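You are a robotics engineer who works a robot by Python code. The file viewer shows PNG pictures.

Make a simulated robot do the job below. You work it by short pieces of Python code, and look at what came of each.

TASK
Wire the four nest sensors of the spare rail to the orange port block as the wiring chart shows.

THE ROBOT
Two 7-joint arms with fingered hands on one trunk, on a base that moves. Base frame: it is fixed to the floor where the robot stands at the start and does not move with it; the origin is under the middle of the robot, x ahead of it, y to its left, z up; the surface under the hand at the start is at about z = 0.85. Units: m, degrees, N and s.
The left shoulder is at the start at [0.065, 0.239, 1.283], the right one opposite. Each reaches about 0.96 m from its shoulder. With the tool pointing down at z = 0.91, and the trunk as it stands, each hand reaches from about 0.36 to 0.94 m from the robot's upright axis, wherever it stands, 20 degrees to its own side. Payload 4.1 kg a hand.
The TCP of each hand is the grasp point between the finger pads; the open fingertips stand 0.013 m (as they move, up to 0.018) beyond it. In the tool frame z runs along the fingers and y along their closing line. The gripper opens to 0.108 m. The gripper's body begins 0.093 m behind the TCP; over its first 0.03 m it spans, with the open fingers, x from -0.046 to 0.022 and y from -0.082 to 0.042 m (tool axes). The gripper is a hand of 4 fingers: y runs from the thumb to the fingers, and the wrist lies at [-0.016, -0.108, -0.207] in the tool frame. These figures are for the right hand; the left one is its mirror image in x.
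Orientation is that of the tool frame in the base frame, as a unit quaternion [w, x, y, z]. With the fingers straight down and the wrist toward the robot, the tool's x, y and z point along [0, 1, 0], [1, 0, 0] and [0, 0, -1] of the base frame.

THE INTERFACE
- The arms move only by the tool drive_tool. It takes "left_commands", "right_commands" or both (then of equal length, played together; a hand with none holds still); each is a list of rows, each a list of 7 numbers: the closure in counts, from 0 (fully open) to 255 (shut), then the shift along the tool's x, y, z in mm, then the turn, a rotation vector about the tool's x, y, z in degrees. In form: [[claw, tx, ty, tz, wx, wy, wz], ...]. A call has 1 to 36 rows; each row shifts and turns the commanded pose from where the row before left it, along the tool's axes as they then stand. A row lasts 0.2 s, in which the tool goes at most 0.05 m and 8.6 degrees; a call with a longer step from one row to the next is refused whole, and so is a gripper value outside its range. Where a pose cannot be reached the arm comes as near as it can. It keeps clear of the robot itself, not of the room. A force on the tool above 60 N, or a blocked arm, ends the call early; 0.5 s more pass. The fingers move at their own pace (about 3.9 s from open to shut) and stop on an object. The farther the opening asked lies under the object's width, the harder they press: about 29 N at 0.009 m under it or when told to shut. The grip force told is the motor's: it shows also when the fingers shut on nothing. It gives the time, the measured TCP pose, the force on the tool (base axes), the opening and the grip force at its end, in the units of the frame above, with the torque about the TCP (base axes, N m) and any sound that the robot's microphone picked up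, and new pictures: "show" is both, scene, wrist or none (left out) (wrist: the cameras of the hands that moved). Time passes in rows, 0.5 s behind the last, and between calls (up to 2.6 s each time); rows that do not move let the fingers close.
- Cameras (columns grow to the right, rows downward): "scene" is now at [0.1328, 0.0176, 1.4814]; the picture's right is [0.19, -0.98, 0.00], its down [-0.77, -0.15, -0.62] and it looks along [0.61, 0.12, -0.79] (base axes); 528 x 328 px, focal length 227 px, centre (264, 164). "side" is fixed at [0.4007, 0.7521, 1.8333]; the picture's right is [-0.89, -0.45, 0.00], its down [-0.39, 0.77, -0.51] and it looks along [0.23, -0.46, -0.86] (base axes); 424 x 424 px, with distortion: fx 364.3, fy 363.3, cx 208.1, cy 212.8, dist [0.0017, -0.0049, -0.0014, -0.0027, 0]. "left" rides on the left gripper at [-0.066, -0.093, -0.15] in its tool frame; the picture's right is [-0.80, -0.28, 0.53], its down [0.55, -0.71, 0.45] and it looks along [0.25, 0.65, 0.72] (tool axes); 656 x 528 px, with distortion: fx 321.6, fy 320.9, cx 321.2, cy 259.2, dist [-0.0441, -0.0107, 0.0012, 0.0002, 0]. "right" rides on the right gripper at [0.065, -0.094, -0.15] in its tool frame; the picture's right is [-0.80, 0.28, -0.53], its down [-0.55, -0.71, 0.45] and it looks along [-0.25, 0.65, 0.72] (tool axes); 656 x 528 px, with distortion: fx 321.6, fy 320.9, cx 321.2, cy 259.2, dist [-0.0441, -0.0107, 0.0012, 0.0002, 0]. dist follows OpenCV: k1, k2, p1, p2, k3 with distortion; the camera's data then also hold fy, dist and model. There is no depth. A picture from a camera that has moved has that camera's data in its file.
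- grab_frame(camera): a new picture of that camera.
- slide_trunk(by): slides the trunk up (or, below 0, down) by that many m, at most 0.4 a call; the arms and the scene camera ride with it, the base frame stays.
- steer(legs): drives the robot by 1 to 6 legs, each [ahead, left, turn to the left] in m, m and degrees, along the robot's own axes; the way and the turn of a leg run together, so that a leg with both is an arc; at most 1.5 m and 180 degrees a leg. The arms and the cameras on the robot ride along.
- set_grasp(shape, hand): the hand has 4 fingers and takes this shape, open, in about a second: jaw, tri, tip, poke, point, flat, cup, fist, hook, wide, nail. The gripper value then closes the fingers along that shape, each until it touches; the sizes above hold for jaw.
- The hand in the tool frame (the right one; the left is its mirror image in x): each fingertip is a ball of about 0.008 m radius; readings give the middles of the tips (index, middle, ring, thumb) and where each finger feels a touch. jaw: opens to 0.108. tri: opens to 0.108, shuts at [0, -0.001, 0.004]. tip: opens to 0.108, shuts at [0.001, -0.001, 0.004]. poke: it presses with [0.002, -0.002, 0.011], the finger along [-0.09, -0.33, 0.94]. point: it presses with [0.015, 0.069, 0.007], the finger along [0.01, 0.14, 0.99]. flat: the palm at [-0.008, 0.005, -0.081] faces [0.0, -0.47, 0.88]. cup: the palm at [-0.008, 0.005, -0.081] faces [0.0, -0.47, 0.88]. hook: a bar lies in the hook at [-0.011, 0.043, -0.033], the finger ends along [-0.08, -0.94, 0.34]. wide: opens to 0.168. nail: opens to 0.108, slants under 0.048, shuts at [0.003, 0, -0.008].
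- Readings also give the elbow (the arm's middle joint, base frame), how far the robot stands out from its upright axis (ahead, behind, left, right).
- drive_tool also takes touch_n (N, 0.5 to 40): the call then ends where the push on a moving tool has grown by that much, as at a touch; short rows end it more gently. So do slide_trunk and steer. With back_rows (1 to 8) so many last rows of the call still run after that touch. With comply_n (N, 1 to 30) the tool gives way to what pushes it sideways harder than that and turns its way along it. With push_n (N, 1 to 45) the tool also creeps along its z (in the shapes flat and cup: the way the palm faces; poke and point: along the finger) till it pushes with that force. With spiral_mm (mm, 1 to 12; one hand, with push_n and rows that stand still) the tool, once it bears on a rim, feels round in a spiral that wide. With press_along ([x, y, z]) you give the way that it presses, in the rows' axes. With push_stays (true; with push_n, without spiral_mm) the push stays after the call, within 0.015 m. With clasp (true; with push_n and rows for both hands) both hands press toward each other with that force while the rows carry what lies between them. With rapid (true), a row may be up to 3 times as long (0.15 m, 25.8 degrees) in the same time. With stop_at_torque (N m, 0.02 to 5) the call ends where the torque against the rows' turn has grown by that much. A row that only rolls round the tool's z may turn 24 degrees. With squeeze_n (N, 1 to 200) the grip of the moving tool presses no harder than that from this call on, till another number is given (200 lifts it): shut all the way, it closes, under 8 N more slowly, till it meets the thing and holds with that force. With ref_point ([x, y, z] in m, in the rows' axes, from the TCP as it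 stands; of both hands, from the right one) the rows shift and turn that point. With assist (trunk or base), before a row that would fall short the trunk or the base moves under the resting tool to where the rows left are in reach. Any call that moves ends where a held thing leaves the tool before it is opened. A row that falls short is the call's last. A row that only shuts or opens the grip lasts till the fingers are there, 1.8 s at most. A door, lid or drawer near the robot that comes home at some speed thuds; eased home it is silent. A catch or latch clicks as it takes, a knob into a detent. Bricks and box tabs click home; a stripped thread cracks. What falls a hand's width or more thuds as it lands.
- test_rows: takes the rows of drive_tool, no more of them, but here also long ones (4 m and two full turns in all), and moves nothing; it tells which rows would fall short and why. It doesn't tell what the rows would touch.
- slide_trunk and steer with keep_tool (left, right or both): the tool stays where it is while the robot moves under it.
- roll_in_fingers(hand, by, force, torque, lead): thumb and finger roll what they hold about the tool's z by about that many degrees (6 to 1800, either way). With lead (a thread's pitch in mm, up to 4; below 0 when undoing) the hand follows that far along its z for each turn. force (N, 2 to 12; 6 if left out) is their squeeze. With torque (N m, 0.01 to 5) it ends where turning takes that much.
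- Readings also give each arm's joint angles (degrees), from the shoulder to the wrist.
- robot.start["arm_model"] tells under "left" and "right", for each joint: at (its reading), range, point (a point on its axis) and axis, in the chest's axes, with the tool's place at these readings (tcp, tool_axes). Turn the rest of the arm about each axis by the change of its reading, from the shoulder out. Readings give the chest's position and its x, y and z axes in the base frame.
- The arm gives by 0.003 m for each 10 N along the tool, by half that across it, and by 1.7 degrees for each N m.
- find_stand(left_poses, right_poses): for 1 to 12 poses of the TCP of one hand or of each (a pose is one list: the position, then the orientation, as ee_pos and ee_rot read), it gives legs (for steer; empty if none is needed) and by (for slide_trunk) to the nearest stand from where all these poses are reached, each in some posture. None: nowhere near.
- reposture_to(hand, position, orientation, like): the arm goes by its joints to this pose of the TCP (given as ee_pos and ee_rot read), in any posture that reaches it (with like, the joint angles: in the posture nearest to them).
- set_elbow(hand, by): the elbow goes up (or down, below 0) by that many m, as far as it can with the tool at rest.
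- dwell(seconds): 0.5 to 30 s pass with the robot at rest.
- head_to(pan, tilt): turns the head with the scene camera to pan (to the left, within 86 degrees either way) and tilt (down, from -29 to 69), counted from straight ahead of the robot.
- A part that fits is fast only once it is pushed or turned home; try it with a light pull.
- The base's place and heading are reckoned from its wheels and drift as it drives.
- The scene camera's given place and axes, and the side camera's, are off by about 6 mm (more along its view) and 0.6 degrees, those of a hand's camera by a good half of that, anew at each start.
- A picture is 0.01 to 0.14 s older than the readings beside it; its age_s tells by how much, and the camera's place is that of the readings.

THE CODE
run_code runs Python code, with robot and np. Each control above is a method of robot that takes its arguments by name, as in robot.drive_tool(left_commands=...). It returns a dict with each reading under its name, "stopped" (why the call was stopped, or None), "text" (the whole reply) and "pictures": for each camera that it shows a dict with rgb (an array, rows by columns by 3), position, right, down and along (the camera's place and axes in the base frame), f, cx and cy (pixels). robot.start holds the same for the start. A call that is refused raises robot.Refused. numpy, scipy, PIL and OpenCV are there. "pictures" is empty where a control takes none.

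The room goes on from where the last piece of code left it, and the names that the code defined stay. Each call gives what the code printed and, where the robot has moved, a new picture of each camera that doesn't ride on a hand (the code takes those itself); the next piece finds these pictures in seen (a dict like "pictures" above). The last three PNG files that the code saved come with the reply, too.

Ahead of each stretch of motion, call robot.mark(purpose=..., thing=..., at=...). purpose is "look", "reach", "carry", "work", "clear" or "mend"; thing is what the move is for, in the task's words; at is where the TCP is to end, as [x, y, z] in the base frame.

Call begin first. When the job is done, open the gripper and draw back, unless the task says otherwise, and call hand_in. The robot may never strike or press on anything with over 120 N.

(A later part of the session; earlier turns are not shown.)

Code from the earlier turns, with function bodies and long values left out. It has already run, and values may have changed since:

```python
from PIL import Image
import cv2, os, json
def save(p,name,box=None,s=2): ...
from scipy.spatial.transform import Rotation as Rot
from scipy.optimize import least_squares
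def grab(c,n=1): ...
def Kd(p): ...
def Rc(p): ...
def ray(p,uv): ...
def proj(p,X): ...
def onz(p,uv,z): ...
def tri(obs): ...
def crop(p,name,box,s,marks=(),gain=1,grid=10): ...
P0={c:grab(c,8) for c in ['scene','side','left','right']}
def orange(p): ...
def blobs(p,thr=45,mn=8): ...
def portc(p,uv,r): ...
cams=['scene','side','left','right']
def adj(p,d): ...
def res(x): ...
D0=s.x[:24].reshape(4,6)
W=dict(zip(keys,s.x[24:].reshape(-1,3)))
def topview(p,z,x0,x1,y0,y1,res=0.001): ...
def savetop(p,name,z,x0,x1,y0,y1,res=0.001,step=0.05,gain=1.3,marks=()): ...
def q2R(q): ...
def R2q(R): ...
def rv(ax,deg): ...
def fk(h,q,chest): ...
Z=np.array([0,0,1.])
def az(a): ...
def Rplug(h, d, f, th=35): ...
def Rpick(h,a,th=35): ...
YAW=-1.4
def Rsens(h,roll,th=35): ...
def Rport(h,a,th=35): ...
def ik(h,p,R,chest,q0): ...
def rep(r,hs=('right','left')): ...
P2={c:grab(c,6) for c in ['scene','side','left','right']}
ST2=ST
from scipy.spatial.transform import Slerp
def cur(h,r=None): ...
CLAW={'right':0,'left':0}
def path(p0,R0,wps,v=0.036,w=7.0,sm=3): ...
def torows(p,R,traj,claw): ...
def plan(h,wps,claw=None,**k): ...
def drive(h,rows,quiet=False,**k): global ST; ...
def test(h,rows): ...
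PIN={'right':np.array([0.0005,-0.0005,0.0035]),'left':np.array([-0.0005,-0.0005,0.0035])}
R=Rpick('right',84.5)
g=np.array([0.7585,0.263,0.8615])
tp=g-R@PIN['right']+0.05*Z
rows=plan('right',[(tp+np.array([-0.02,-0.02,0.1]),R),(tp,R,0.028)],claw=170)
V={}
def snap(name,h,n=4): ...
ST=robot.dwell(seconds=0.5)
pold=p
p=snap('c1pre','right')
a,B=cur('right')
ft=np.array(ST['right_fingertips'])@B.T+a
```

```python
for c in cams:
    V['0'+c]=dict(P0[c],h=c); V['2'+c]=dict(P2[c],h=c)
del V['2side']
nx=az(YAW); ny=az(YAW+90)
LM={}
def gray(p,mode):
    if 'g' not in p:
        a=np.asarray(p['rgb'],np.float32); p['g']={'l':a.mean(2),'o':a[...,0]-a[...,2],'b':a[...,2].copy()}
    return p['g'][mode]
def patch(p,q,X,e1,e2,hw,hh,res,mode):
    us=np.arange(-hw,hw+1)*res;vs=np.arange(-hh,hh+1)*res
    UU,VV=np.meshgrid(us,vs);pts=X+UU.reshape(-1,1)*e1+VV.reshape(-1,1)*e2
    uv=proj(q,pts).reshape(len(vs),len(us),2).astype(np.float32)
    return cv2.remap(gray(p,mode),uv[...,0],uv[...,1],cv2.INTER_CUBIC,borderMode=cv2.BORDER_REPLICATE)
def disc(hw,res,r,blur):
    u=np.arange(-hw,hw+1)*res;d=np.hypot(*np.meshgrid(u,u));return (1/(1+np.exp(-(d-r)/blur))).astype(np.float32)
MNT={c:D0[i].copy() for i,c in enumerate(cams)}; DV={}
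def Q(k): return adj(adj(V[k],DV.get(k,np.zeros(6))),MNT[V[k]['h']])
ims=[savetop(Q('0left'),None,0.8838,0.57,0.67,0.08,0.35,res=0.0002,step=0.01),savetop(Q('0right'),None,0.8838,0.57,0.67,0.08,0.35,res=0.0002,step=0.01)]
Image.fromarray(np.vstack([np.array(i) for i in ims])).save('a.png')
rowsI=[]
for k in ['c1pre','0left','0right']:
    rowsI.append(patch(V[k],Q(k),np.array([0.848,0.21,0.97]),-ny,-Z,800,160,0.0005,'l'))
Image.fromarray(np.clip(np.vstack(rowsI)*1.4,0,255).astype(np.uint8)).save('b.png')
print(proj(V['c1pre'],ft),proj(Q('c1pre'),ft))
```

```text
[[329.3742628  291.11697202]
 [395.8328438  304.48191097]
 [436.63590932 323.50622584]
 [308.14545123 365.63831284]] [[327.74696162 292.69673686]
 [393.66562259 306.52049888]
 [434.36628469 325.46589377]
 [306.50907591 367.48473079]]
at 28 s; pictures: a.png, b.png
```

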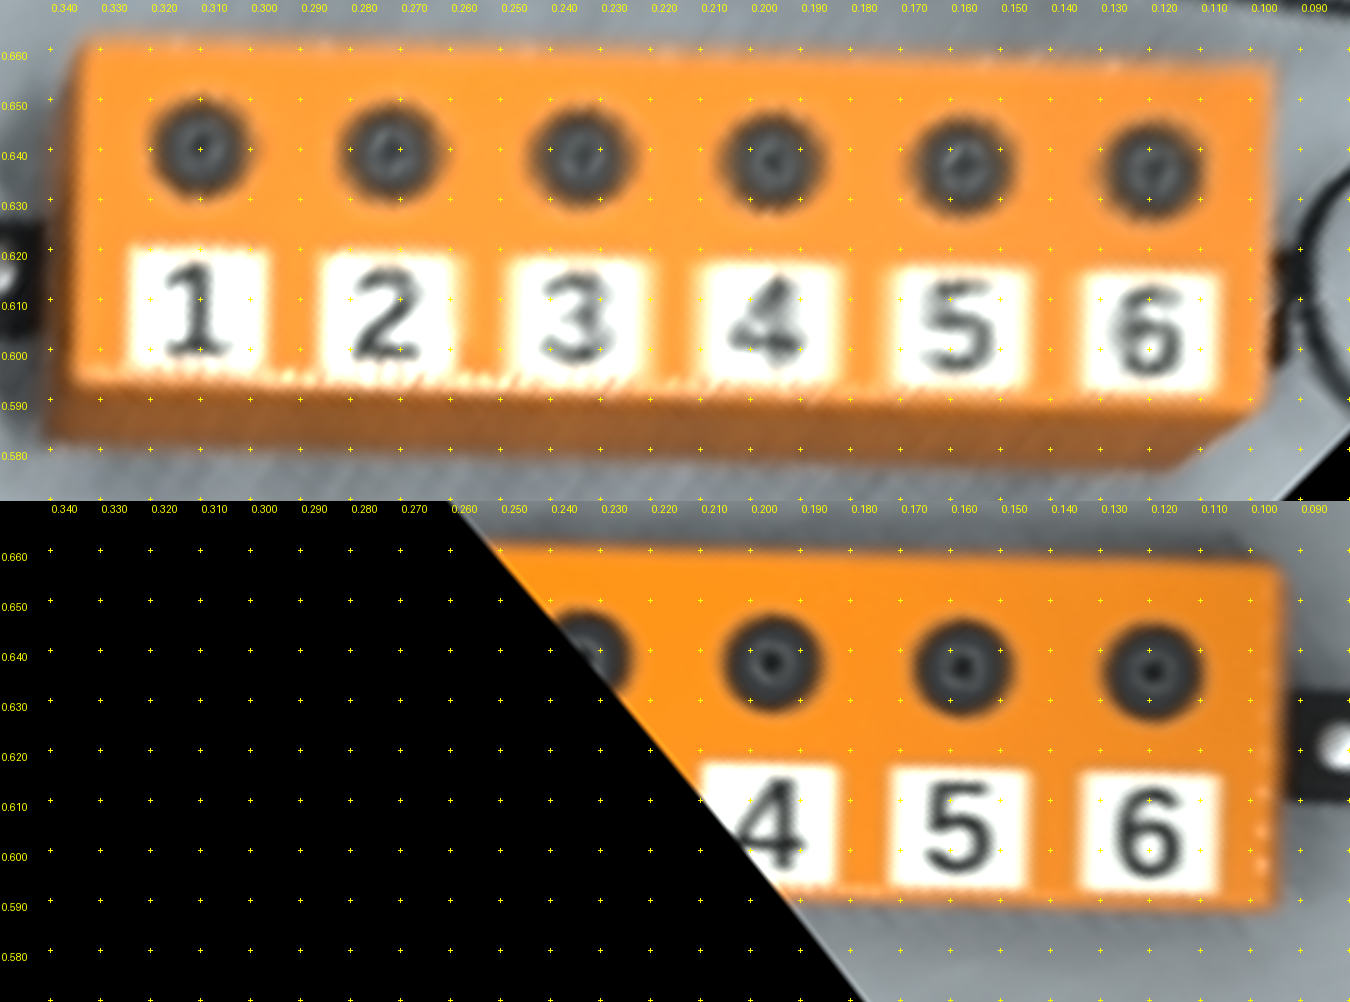

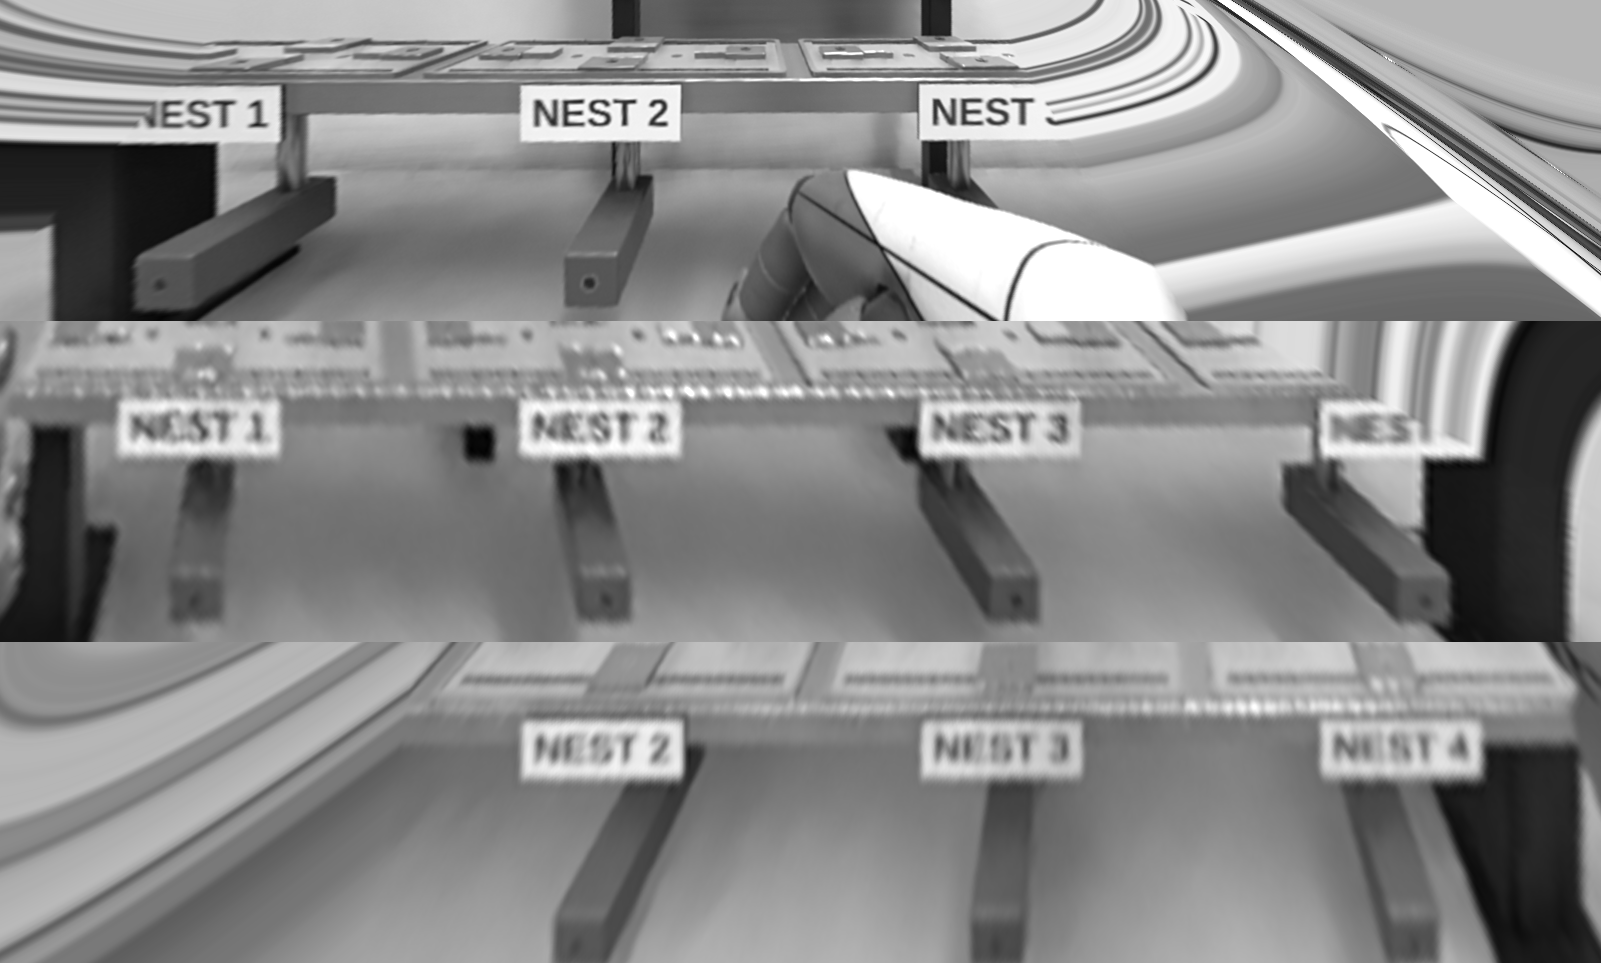

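```python
RES=0.00025
X={}
def addlm(k,pos,e1,e2,mode,T,thr): X[k]=np.array(pos,float); LM[k]=dict(e1=e1,e2=e2,mode=mode,T=T,thr=thr)
for i in range(1,7):
    addlm('P%d'%i,W['P%d'%i],-ny,-nx,'o',disc(56,RES,0.010,0.0005),0.9)
    k='0left'; pos=W['P%d'%i]-0.033*nx
    addlm('N%d'%i,pos,-ny,-nx,'b',patch(V[k],Q(k),pos,-ny,-nx,64,40,RES,'b'),0.85)
c0=np.array([0.848,0.21,0.97])
LA=c0-ny*(557-800)*.0005-Z*(113-160)*.0005; LB=c0-ny*(608-800)*.0005-Z*(113-160)*.0005
TA=patch(V['c1pre'],Q('c1pre'),LA,-ny,-Z,60,42,RES,'l');TB=patch(V['c1pre'],Q('c1pre'),LB,-ny,-Z,60,42,RES,'l')
for i in range(1,5):
    addlm('S%d'%i,W['S%d'%i],-ny,-Z,'l',disc(26,RES,0.0027,0.0005),0.6)
    addlm('LA%d'%i,LA+ny*.2*(2-i),-ny,-Z,'l',TA,0.7); addlm('LB%d'%i,LB+ny*.2*(2-i),-ny,-Z,'l',TB,0.7)
OBS={}
def match(k,lm,sr=0.005):
    p=V[k];q=Q(k);L=LM[lm];T=L['T'];hh,hw=T.shape[0]//2,T.shape[1]//2;s=int(sr/RES)
    cs=np.array([X[lm]+a*hw*RES*L['e1']+b*hh*RES*L['e2'] for a in(-1,1) for b in(-1,1)])
    Y=(cs-q['position'])@Rc(q).T
    if (Y[:,2]<0.03).any() or (np.hypot(Y[:,0],Y[:,1])/Y[:,2]>1.5).any(): return None
    uv=proj(q,cs);H,Wd=p['rgb'].shape[:2]
    if (uv<1).any() or (uv[:,0]>Wd-2).any() or (uv[:,1]>H-2).any(): return None
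    im=patch(p,q,X[lm],L['e1'],L['e2'],hw+s,hh+s,RES,L['mode'])
    m=cv2.matchTemplate(im,T,cv2.TM_CCOEFF_NORMED);j,i=np.unravel_index(m.argmax(),m.shape)
    if m[j,i]<L['thr'] or min(i,j)==0 or max(i,j)==2*s: return None
    di=(m[j,i-1]-m[j,i+1])/(2*(m[j,i-1]-2*m[j,i]+m[j,i+1]));dj=(m[j-1,i]-m[j+1,i])/(2*(m[j-1,i]-2*m[j,i]+m[j+1,i]))
    return proj(q,X[lm]+(i+di-s)*RES*L['e1']+(j+dj-s)*RES*L['e2']),float(m[j,i])
def observe(k,sr=0.005,skip=()):
    o={}
    for lm in LM:
        if lm in skip or (V[k]['h'] in('scene','side') and lm[0]=='S'): continue
        r=match(k,lm,sr)
        if r is not None: o[lm]=r[0]
    OBS.setdefault(k,{}); OBS[k]={**{a:b for a,b in OBS[k].items() if a not in LM},**o}
for k in ['A1','A2','B1','B2','C1','C2','D1','D2']:
    X[k]=W[k].copy()
    for v in V:
        if v=='c1pre' and k not in('C2','A1'): continue
        q=Q(v)
        if (Rc(q)@(X[k]-q['position']))[2]<0.05: continue
        uv=proj(q,X[k]); 
        if 'bl' not in V[v]: V[v]['bl']=blobs(V[v])
        b=min(V[v]['bl'],key=lambda b:np.hypot(b[0]-uv[0],b[1]-uv[1]))
        if np.hypot(b[0]-uv[0],b[1]-uv[1])<3 and b[1]<515: OBS.setdefault(v,{})[k]=np.array(b[:2])
def BA(views=None,free=True,verbose=True):
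    vs=list(OBS) if views is None else views; ks=list(X)
    def unpack(x):
        dv=x[:6*len(vs)].reshape(-1,6)
        if not free: return dv,MNT,X
        o=6*len(vs); return dv,dict(zip(cams,x[o:o+24].reshape(4,6))),dict(zip(ks,x[o+24:].reshape(-1,3)))
    def f(x,rep=False):
        dv,M,XX=unpack(x);r=[]
        for v,d in zip(vs,dv):
            r+=[d[:3]/0.0012,d[3:]/np.radians(.15)]
            if not OBS[v]: continue
            q=adj(adj(V[v],d),M[V[v]['h']]);kk=list(OBS[v])
            e=proj(q,np.array([XX[k] for k in kk])).reshape(-1,2)-np.array([OBS[v][k] for k in kk])
            if rep: print(v,(d[:3]*1000).round(1),np.degrees(d[3:]).round(2),'n',len(kk),'rms %.2f'%np.sqrt((e**2).mean()),{k:a.round(1).tolist() for k,a in zip(kk,e) if np.abs(a).max()>.5})
            e=e/np.array([0.15 if k in LM else 0.4 for k in kk])[:,None]
            nn=np.linalg.norm(e,axis=1,keepdims=True)+1e-9; e=e/nn*np.sqrt(9*np.log1p(nn**2/9))
            r.append(e.ravel())
        if free:
            for i,c in enumerate(cams):
                s=1 if i<2 else .55; r+=[M[c][:3]/(0.004*s),M[c][3:]/np.radians(.4*s)]
            for pre,n_ in [('P',6),('S',4),('LA',4),('LB',4)]:
                A=np.array([XX[pre+str(i+1)] for i in range(n_)]);dA=np.diff(A,axis=0)
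                r+=[((dA-dA.mean(0))/0.0001).ravel(),dA[:,2]/0.00005,(np.linalg.norm(dA,axis=1)-(0.038 if pre=='P' else 0.2))/(0.00005 if pre=='P' else 0.0002)]
            r.append(np.array([XX['N%d'%i][2]-XX['P1'][2] for i in range(1,7)])/0.001)
            r.append(np.diff([XX['N%d'%i][2] for i in range(1,7)])/0.0001)
            r.append((XX['S4']-XX['S1']-XX['LA4']+XX['LA1'])/0.0001); r.append((XX['S4']-XX['S1']-XX['LB4']+XX['LB1'])/0.0001)
            zz=np.array([XX[k][2] for k in ks if k[0] in 'ABCD']); r.append((zz-zz.mean())/0.0004)
        return np.concatenate(r)
    x0=np.concatenate([DV.get(v,np.zeros(6)) for v in vs]+([MNT[c] for c in cams]+[X[k] for k in ks] if free else []))
    s=least_squares(f,x0,x_scale=0.001,max_nfev=15)
    dv,M,XX=unpack(s.x)
    for v,d in zip(vs,dv): DV[v]=d
    MNT.update(M);X.update(XX)
    if verbose: f(s.x,True)
for k in V: observe(k)
BA(verbose=False)
for k in V: observe(k,0.003)
BA()
for k in X: print(k,X[k].round(4))
for c in cams: print(c,(MNT[c][:3]*1000).round(1),np.degrees(MNT[c][3:]).round(2))
```

```text
0scene [-0.2 -0.2 -0.1] [-0.03  0.02  0.01] n 19 rms 0.10 {}
2scene [0.2 0.3 0.1] [ 0.02  0.02 -0.05] n 20 rms 0.13 {}
0side [ 0.1 -0.3  0.2] [ 0.03 -0.    0.01] n 20 rms 0.11 {}
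0left [-0.5 -0.2  0.5] [ 0.02 -0.03  0.05] n 27 rms 0.10 {}
2left [ 0.5  0.8 -0. ] [ 0.04 -0.06  0.04] n 17 rms 0.12 {}
0right [-0.5 -0.1  0.5] [ 0.03 -0.04  0.05] n 16 rms 0.08 {}
2right [ 0.6  0.1 -0. ] [ 0.   -0.03 -0.01] n 9 rms 0.16 {}
c1pre [-0.1 -0.5 -0.9] [-0.06  0.02 -0.09] n 8 rms 0.06 {}
P1 [0.6397 0.3104 0.8851]
N1 [0.6068 0.3112 0.8851]
P2 [0.6388 0.2724 0.8851]
N2 [0.6059 0.2733 0.8851]
P3 [0.638  0.2344 0.8851]
N3 [0.605  0.2353 0.8851]
P4 [0.6372 0.1964 0.8851]
N4 [0.6044 0.1971 0.8851]
P5 [0.6364 0.1584 0.8851]
N5 [0.6034 0.1592 0.8851]
P6 [0.6356 0.1204 0.8851]
N6 [0.6025 0.1212 0.8851]
S1 [0.8423 0.5112 0.9223]
LA1 [0.8551 0.5325 0.9962]
LB1 [0.8546 0.507  0.9961]
S2 [0.838  0.3112 0.9223]
LA2 [0.8508 0.3325 0.9962]
LB2 [0.8503 0.307  0.9961]
S3 [0.8337 0.1113 0.9223]
LA3 [0.8465 0.1326 0.9962]
LB3 [0.846  0.1071 0.9961]
S4 [ 0.8295 -0.0887  0.9223]
LA4 [ 0.8423 -0.0674  0.9962]
LB4 [ 0.8418 -0.0929  0.9961]
A1 [0.7941 0.5529 0.8622]
A2 [0.7509 0.5297 0.8623]
B1 [0.5825 0.4942 0.8623]
B2 [0.5522 0.5311 0.8622]
C1 [0.7571 0.2598 0.8624]
C2 [0.7098 0.2643 0.8623]
D1 [ 0.6154 -0.2072  0.8623]
D2 [ 0.5682 -0.2013  0.8623]
scene [0.5 0.8 0.4] [-0.07  0.26 -0.28]
side [ 1.3 -3.   2.5] [ 0.2 -0.   0.1]
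left [-0.2  2.2  1.6] [ 0.15 -0.19  0.2 ]
right [-0.1 -1.8 -1.5] [-0.04 -0.1  -0.12]
at 28 s; pictures: none, as the robot has not moved
```

```python
YAW=-1.23; nx=az(YAW); ny=az(YAW+90)
def pinch_t(h,r=None):
    ft=np.array((r or ST)[h+'_fingertips']); return (ft[0]+ft[3])/2
h='right';R=Rpick(h,84.4); g=X['C1']+0.0045*az(84.4)+0.0015*Z
tp=g-R@pinch_t(h); print(tp,cur(h)[0])
robot.mark(purpose='reach',thing='plug of the middle cable',at=list(map(float,tp)))
rows=plan(h,[(tp+0.025*Z,R,0.005),(tp+0.006*Z,R,0.005),(tp-0.005*Z,R,0.001)],sm=1)
drive(h,rows,touch_n=2.5)
p=snap('c1down',h); observe('c1down'); BA(['c1down'],free=False)
crop(p,'a.png',(250,260,380,400),7,gain=1.7)
```

```text
[0.75838057 0.26270876 0.8673478 ] [0.7552 0.2571 0.9172]
t 32.8 stopped stopped in row 21 (right hand): the force on the tool changed by as much as was asked; the commanded pose now lies on the row's line, as far along as the tool got
right pos [0.7575, 0.2638, 0.8646] rot [-0.203, 0.706, 0.64, 0.223] F [0.5, 0.8, 1.4] T [0.0, 0.04, 0.01] w 0.0346 gf 0.1
   tips [0.0001, 0.0245, 0.0044] [-0.0017, -0.0265, 0.0029] q [57.4, 19.4, -66.5, 79.3, -155.5, 48.6, -80.9] elb [0.5305, -0.1691, 1.0991]
   right_touch : [None, None, None, [-0.0088, -0.0279, 0.0116]]
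   right joints allow a turn about the tool's z of : [120.0, -120.0]
   stopped in row 21 (right hand) : the force on the tool changed by as much as was asked; the commanded pose now lies on the row's line, as far along as the tool got
c1down [-1.1  0.5 -1.8] [-0.03  0.09 -0.14] n 3 rms 0.02 {}
at 33 s; pictures: scene, side, a.png
```

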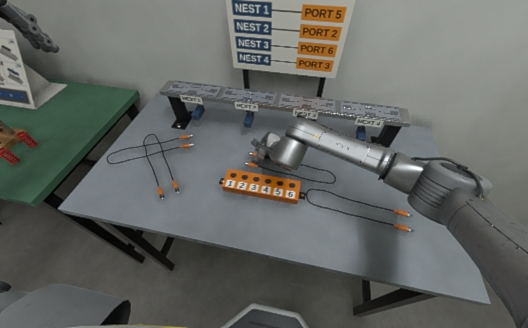

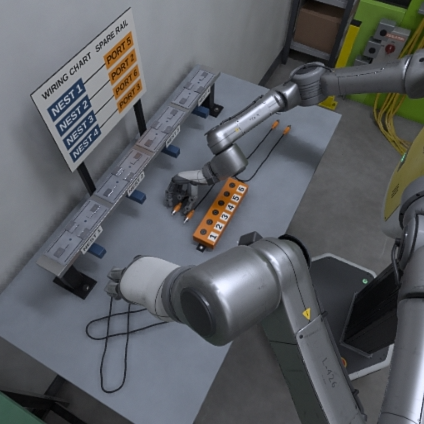

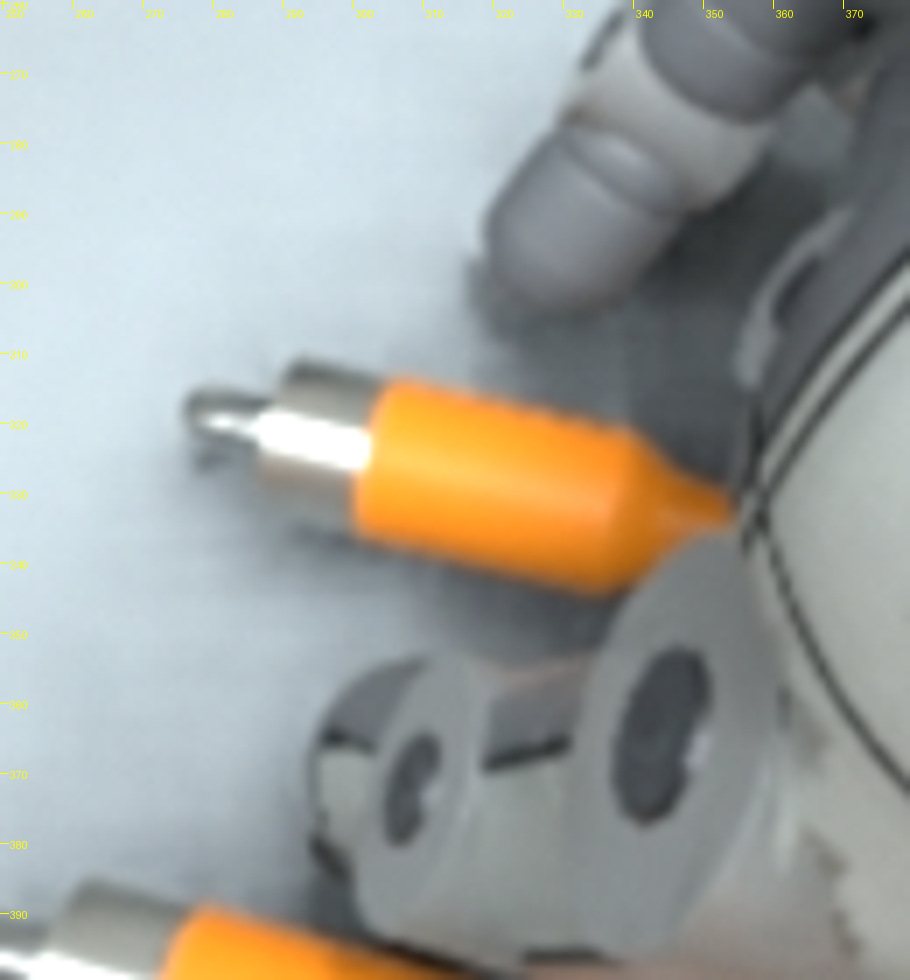

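```python
drive(h,[[255,0,0,0,0,0,0],[255,0,0,0,0,0,0]])
p=snap('c1grip',h)
crop(p,'a.png',(250,260,380,400),7,gain=1.7)
```

```text
t 34.9 stopped None
right pos [0.7588, 0.2647, 0.8681] rot [-0.202, 0.705, 0.641, 0.225] F [-1.2, 0.1, 8.2] T [0.0, 0.02, -0.01] w 0.0048 gf 28.6
   tips [0.0021, 0.005, 0.003] [0.0018, -0.0057, 0.0009] q [57.5, 19.4, -66.3, 79.5, -155.5, 48.7, -80.9] elb [0.5293, -0.1674, 1.1009]
   left_mean force : [-0.1, 0.01, -0.14]
   right_mean force : [-0.18, -0.04, 2.25]
   right_touch : [[-0.0016, 0.0047, 0.0093], None, None, [-0.0034, -0.0061, 0.0062]]
   right joints allow a turn about the tool's z of : [120.0, -120.0]
at 35 s; pictures: scene, side, a.png
```

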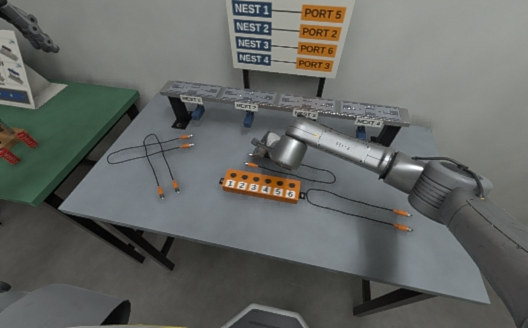

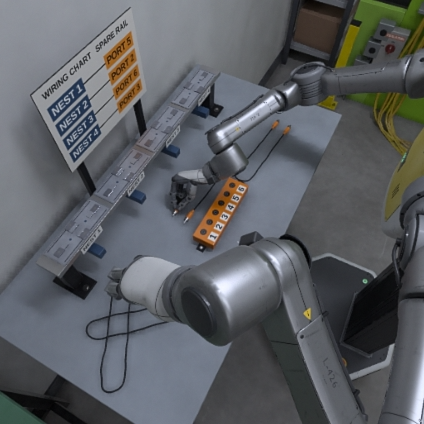

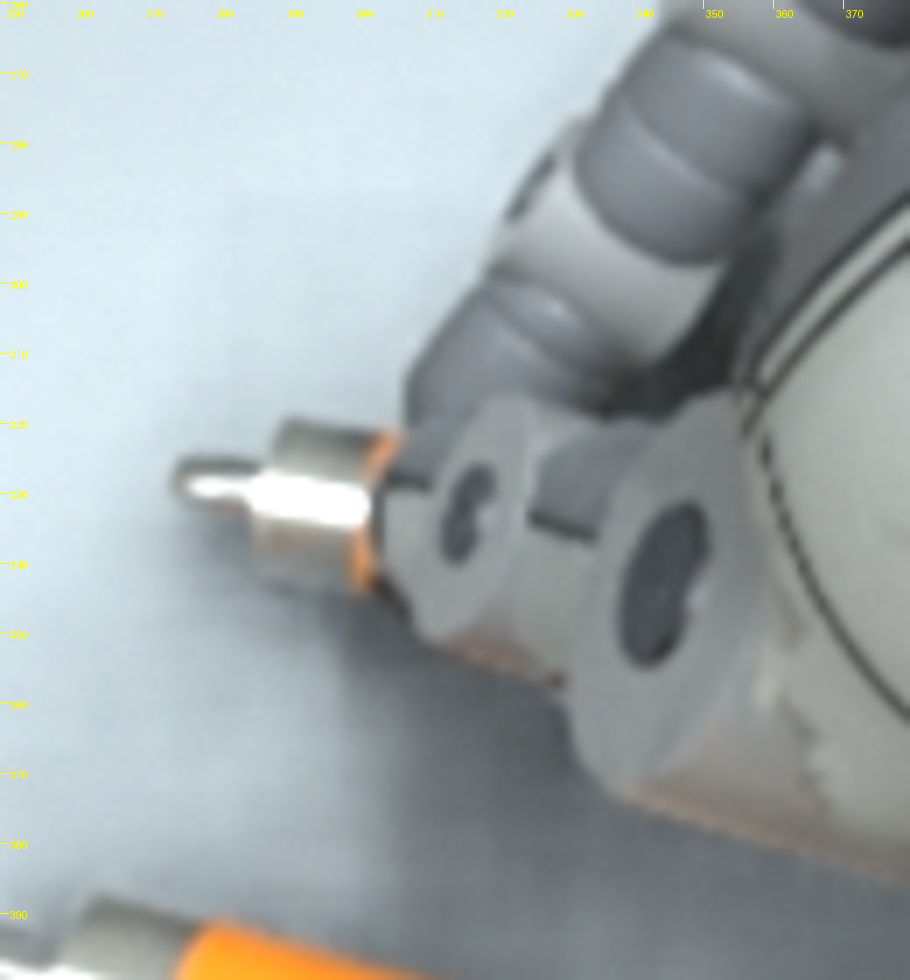

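```python
print(ST['text'])
pl=snap('c1gripL','left',8)
crop(pl,'a.png',(540,130,640,230),10,gain=1.5,marks=proj(Q('2left'),np.array([X['C1']+0.031*az(84.4),X['C2']+0.031*az(84.4)])))
ps=grab('side',8); crop(ps,'b.png',(155,175,205,230),18,gain=1.6)
crop(p,'c.png',(0,0,656,528),2,gain=1.4,grid=50)
```

```text
t: 34.9
left_ee_pos: [0.5449, 0.626, 1.2781]
left_ee_rot: [0.0, 0.706, 0.708, -0.002]
left_force: [-0.2, -0.1, -0.3]
left_mean force: [-0.1, 0.01, -0.14]
left_wrist_torque: [0.0, 0.0, -0.02]
left_width: 0.1077
left_grip_force: 0.1
left_shape: jaw
left_fingertips: [[-0.0085, 0.0606, 0.0044], [0.0106, 0.0622, 0.0043], [0.0278, 0.0621, 0.0004], [0.007, -0.0607, 0.0021]]
left_joint angles: [-14.4, 88.0, 50.5, 127.0, 91.2, -88.9, 32.4]
left_elbow: [0.1676, 0.7326, 1.2912]
right_ee_pos: [0.7588, 0.2647, 0.8681]
right_ee_rot: [-0.202, 0.705, 0.641, 0.225]
right_force: [-1.2, 0.1, 8.2]
right_mean force: [-0.18, -0.04, 2.25]
right_wrist_torque: [0.0, 0.02, -0.01]
right_width: 0.0048
right_grip_force: 28.6
right_shape: tip
right_fingertips: [[0.0021, 0.005, 0.003], [-0.009, -0.0032, -0.0582], [-0.0272, -0.0069, -0.0669], [0.0018, -0.0057, 0.0009]]
right_touch: [[-0.0016, 0.0047, 0.0093], -, -, [-0.0034, -0.0061, 0.0062]]
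right_joint angles: [57.5, 19.4, -66.3, 79.5, -155.5, 48.7, -80.9]
right_elbow: [0.5293, -0.1674, 1.1009]
right joints allow a turn about the tool's z of: [120.0, -120.0]
trunk travel left (down, up): [-0.789, 0.151]
robot x, y, heading: [0.1101, 0.1141, 0.2]
stands out: [0.689, 0.289, 0.696, 0.351]
chest position: [0.1132, 0.1145, 1.2819]
chest axes: [[1.0, 0.0028, -0.0023], [-0.0028, 1.0, -0.0019], [0.0023, 0.0019, 1.0]]
head pan, tilt: [10.8, 51.6]
at 35 s; pictures: a.png, b.png, c.png
```

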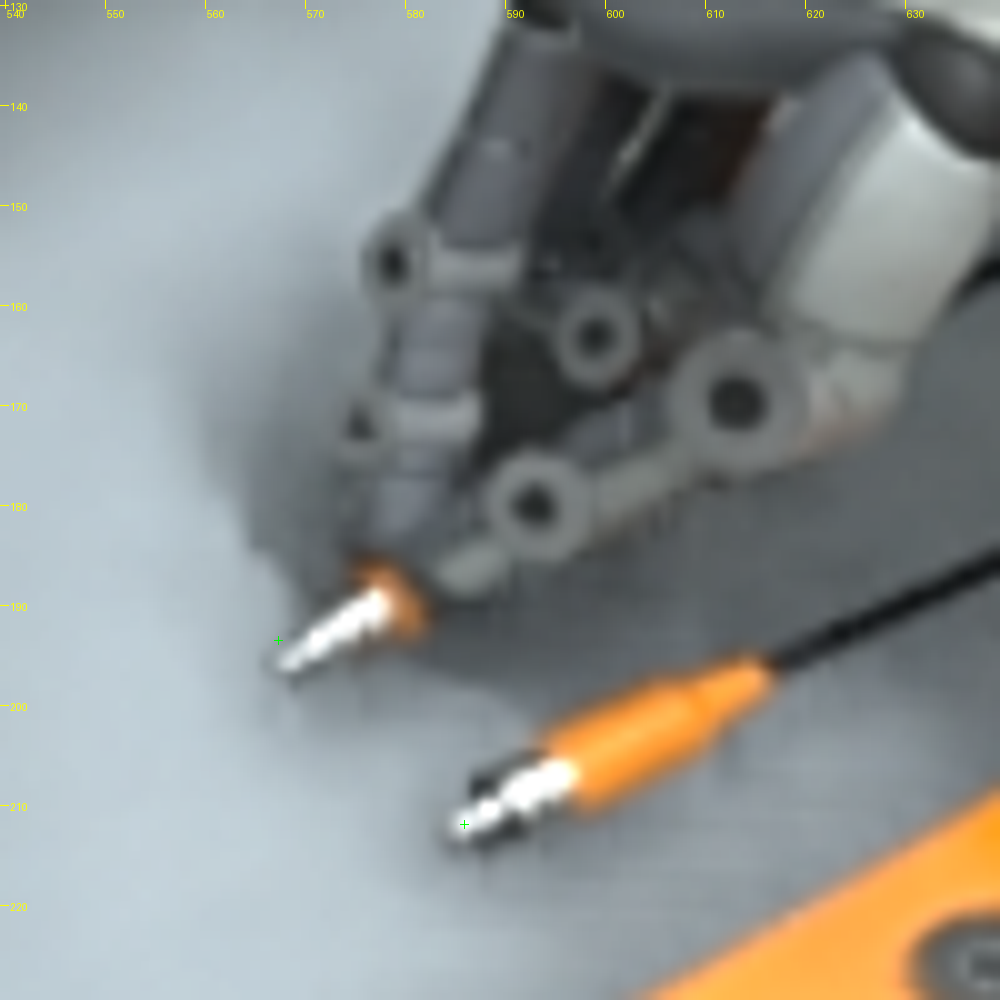

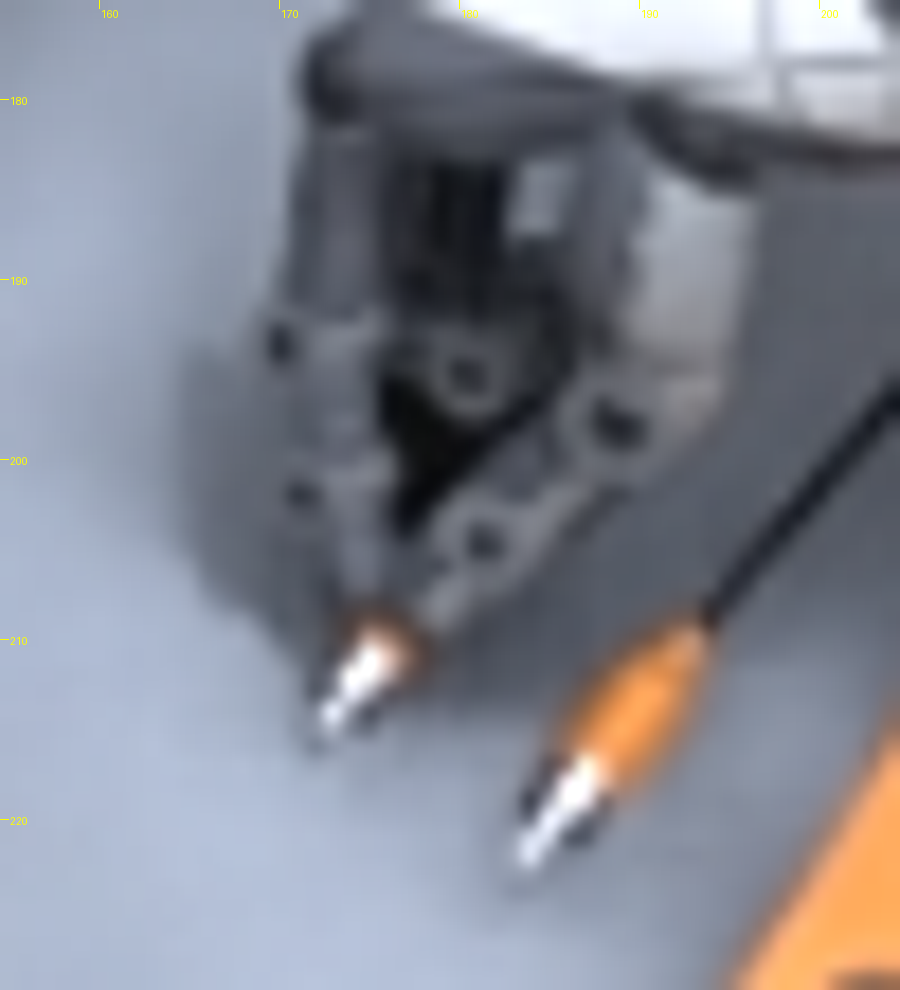

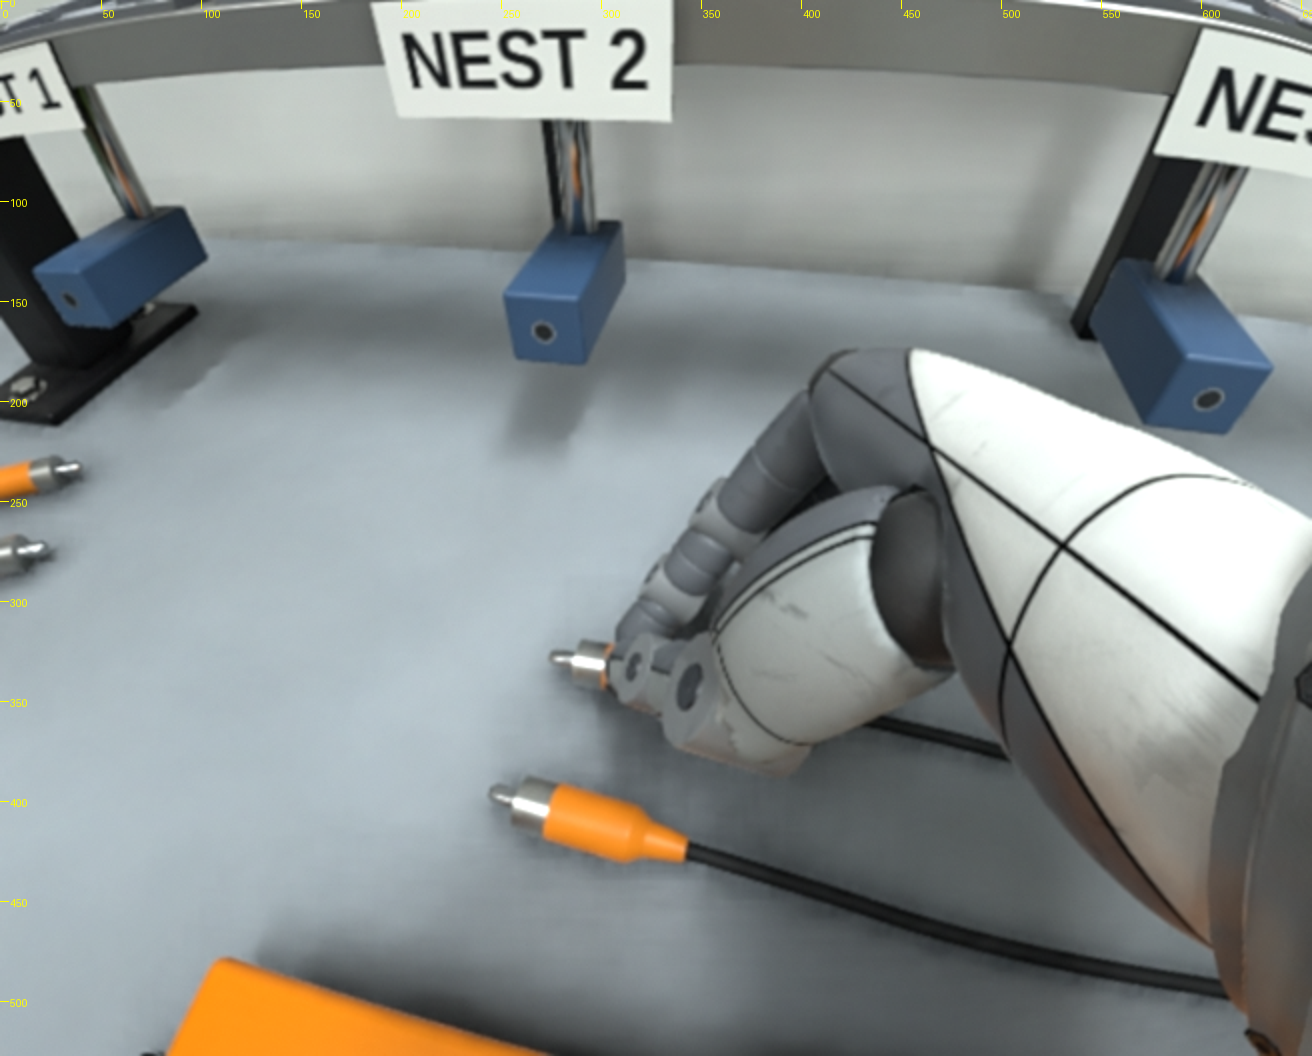

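```python
R=Rpick(h,84.4,22); tp=np.array([0.756,0.265,0.885])
robot.mark(purpose='mend',thing='plug of the middle cable',at=list(map(float,tp)))
a,B=cur(h)
drive(h,plan(h,[(a+0.008*Z,B,0.006),(tp,R,0.008)],claw=170,sm=2),quiet=True)
ST=robot.set_grasp(shape='nail',hand='right'); rep(ST,(h,))
drive(h,[[190,0,0,0,0,0,0]]*3); print(ST['right_fingertips'])
p=snap('c1nail',h); observe('c1nail'); BA(['c1nail'],free=False)
crop(p,'a.png',(250,260,380,420),7,gain=1.7)
pl=grab('left',8);crop(pl,'b.png',(540,120,640,220),10,gain=1.5)
ps=grab('side',8); crop(ps,'c.png',(150,170,205,230),18,gain=1.6)
```

```text
t 37.3 stopped None
right pos [0.7564, 0.2658, 0.8817] rot [-0.127, 0.728, 0.659, 0.14] F [0.0, 0.0, -0.2] T [0.04, 0.0, 0.02] w 0.1047 gf 0.0
   tips [-0.0001, 0.0585, 0.0034] [-0.0071, -0.0601, 0.002] q [65.0, 16.3, -69.3, 77.4, -149.9, 61.9, -86.0] elb [0.5511, -0.135, 1.1397]
t 39.5 stopped None
right pos [0.7564, 0.2658, 0.8817] rot [-0.127, 0.728, 0.659, 0.14] F [0.6, 0.8, 0.1] T [0.01, 0.01, -0.01] w 0.0274 gf 0.2
   tips [0.0006, 0.0212, -0.0068] [-0.0001, -0.0217, -0.0096] q [65.0, 16.3, -69.3, 77.4, -149.9, 61.9, -86.0] elb [0.5511, -0.135, 1.1397]
   left_mean force : [-0.02, -0.11, 0.12]
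   right_mean force : [-0.06, -0.01, 0.14]
   right joints allow a turn about the tool's z of : [90.0, -130.0]
[[0.0006, 0.0212, -0.0068], [-0.0106, -0.0042, -0.0506], [-0.0276, -0.0078, -0.0602], [-0.0001, -0.0217, -0.0096]]
c1nail [ 0.4  2.  -0.3] [ 0.06  0.08 -0.09] n 3 rms 0.04 {}
at 40 s; pictures: scene, side, a.png, b.png, c.png
```

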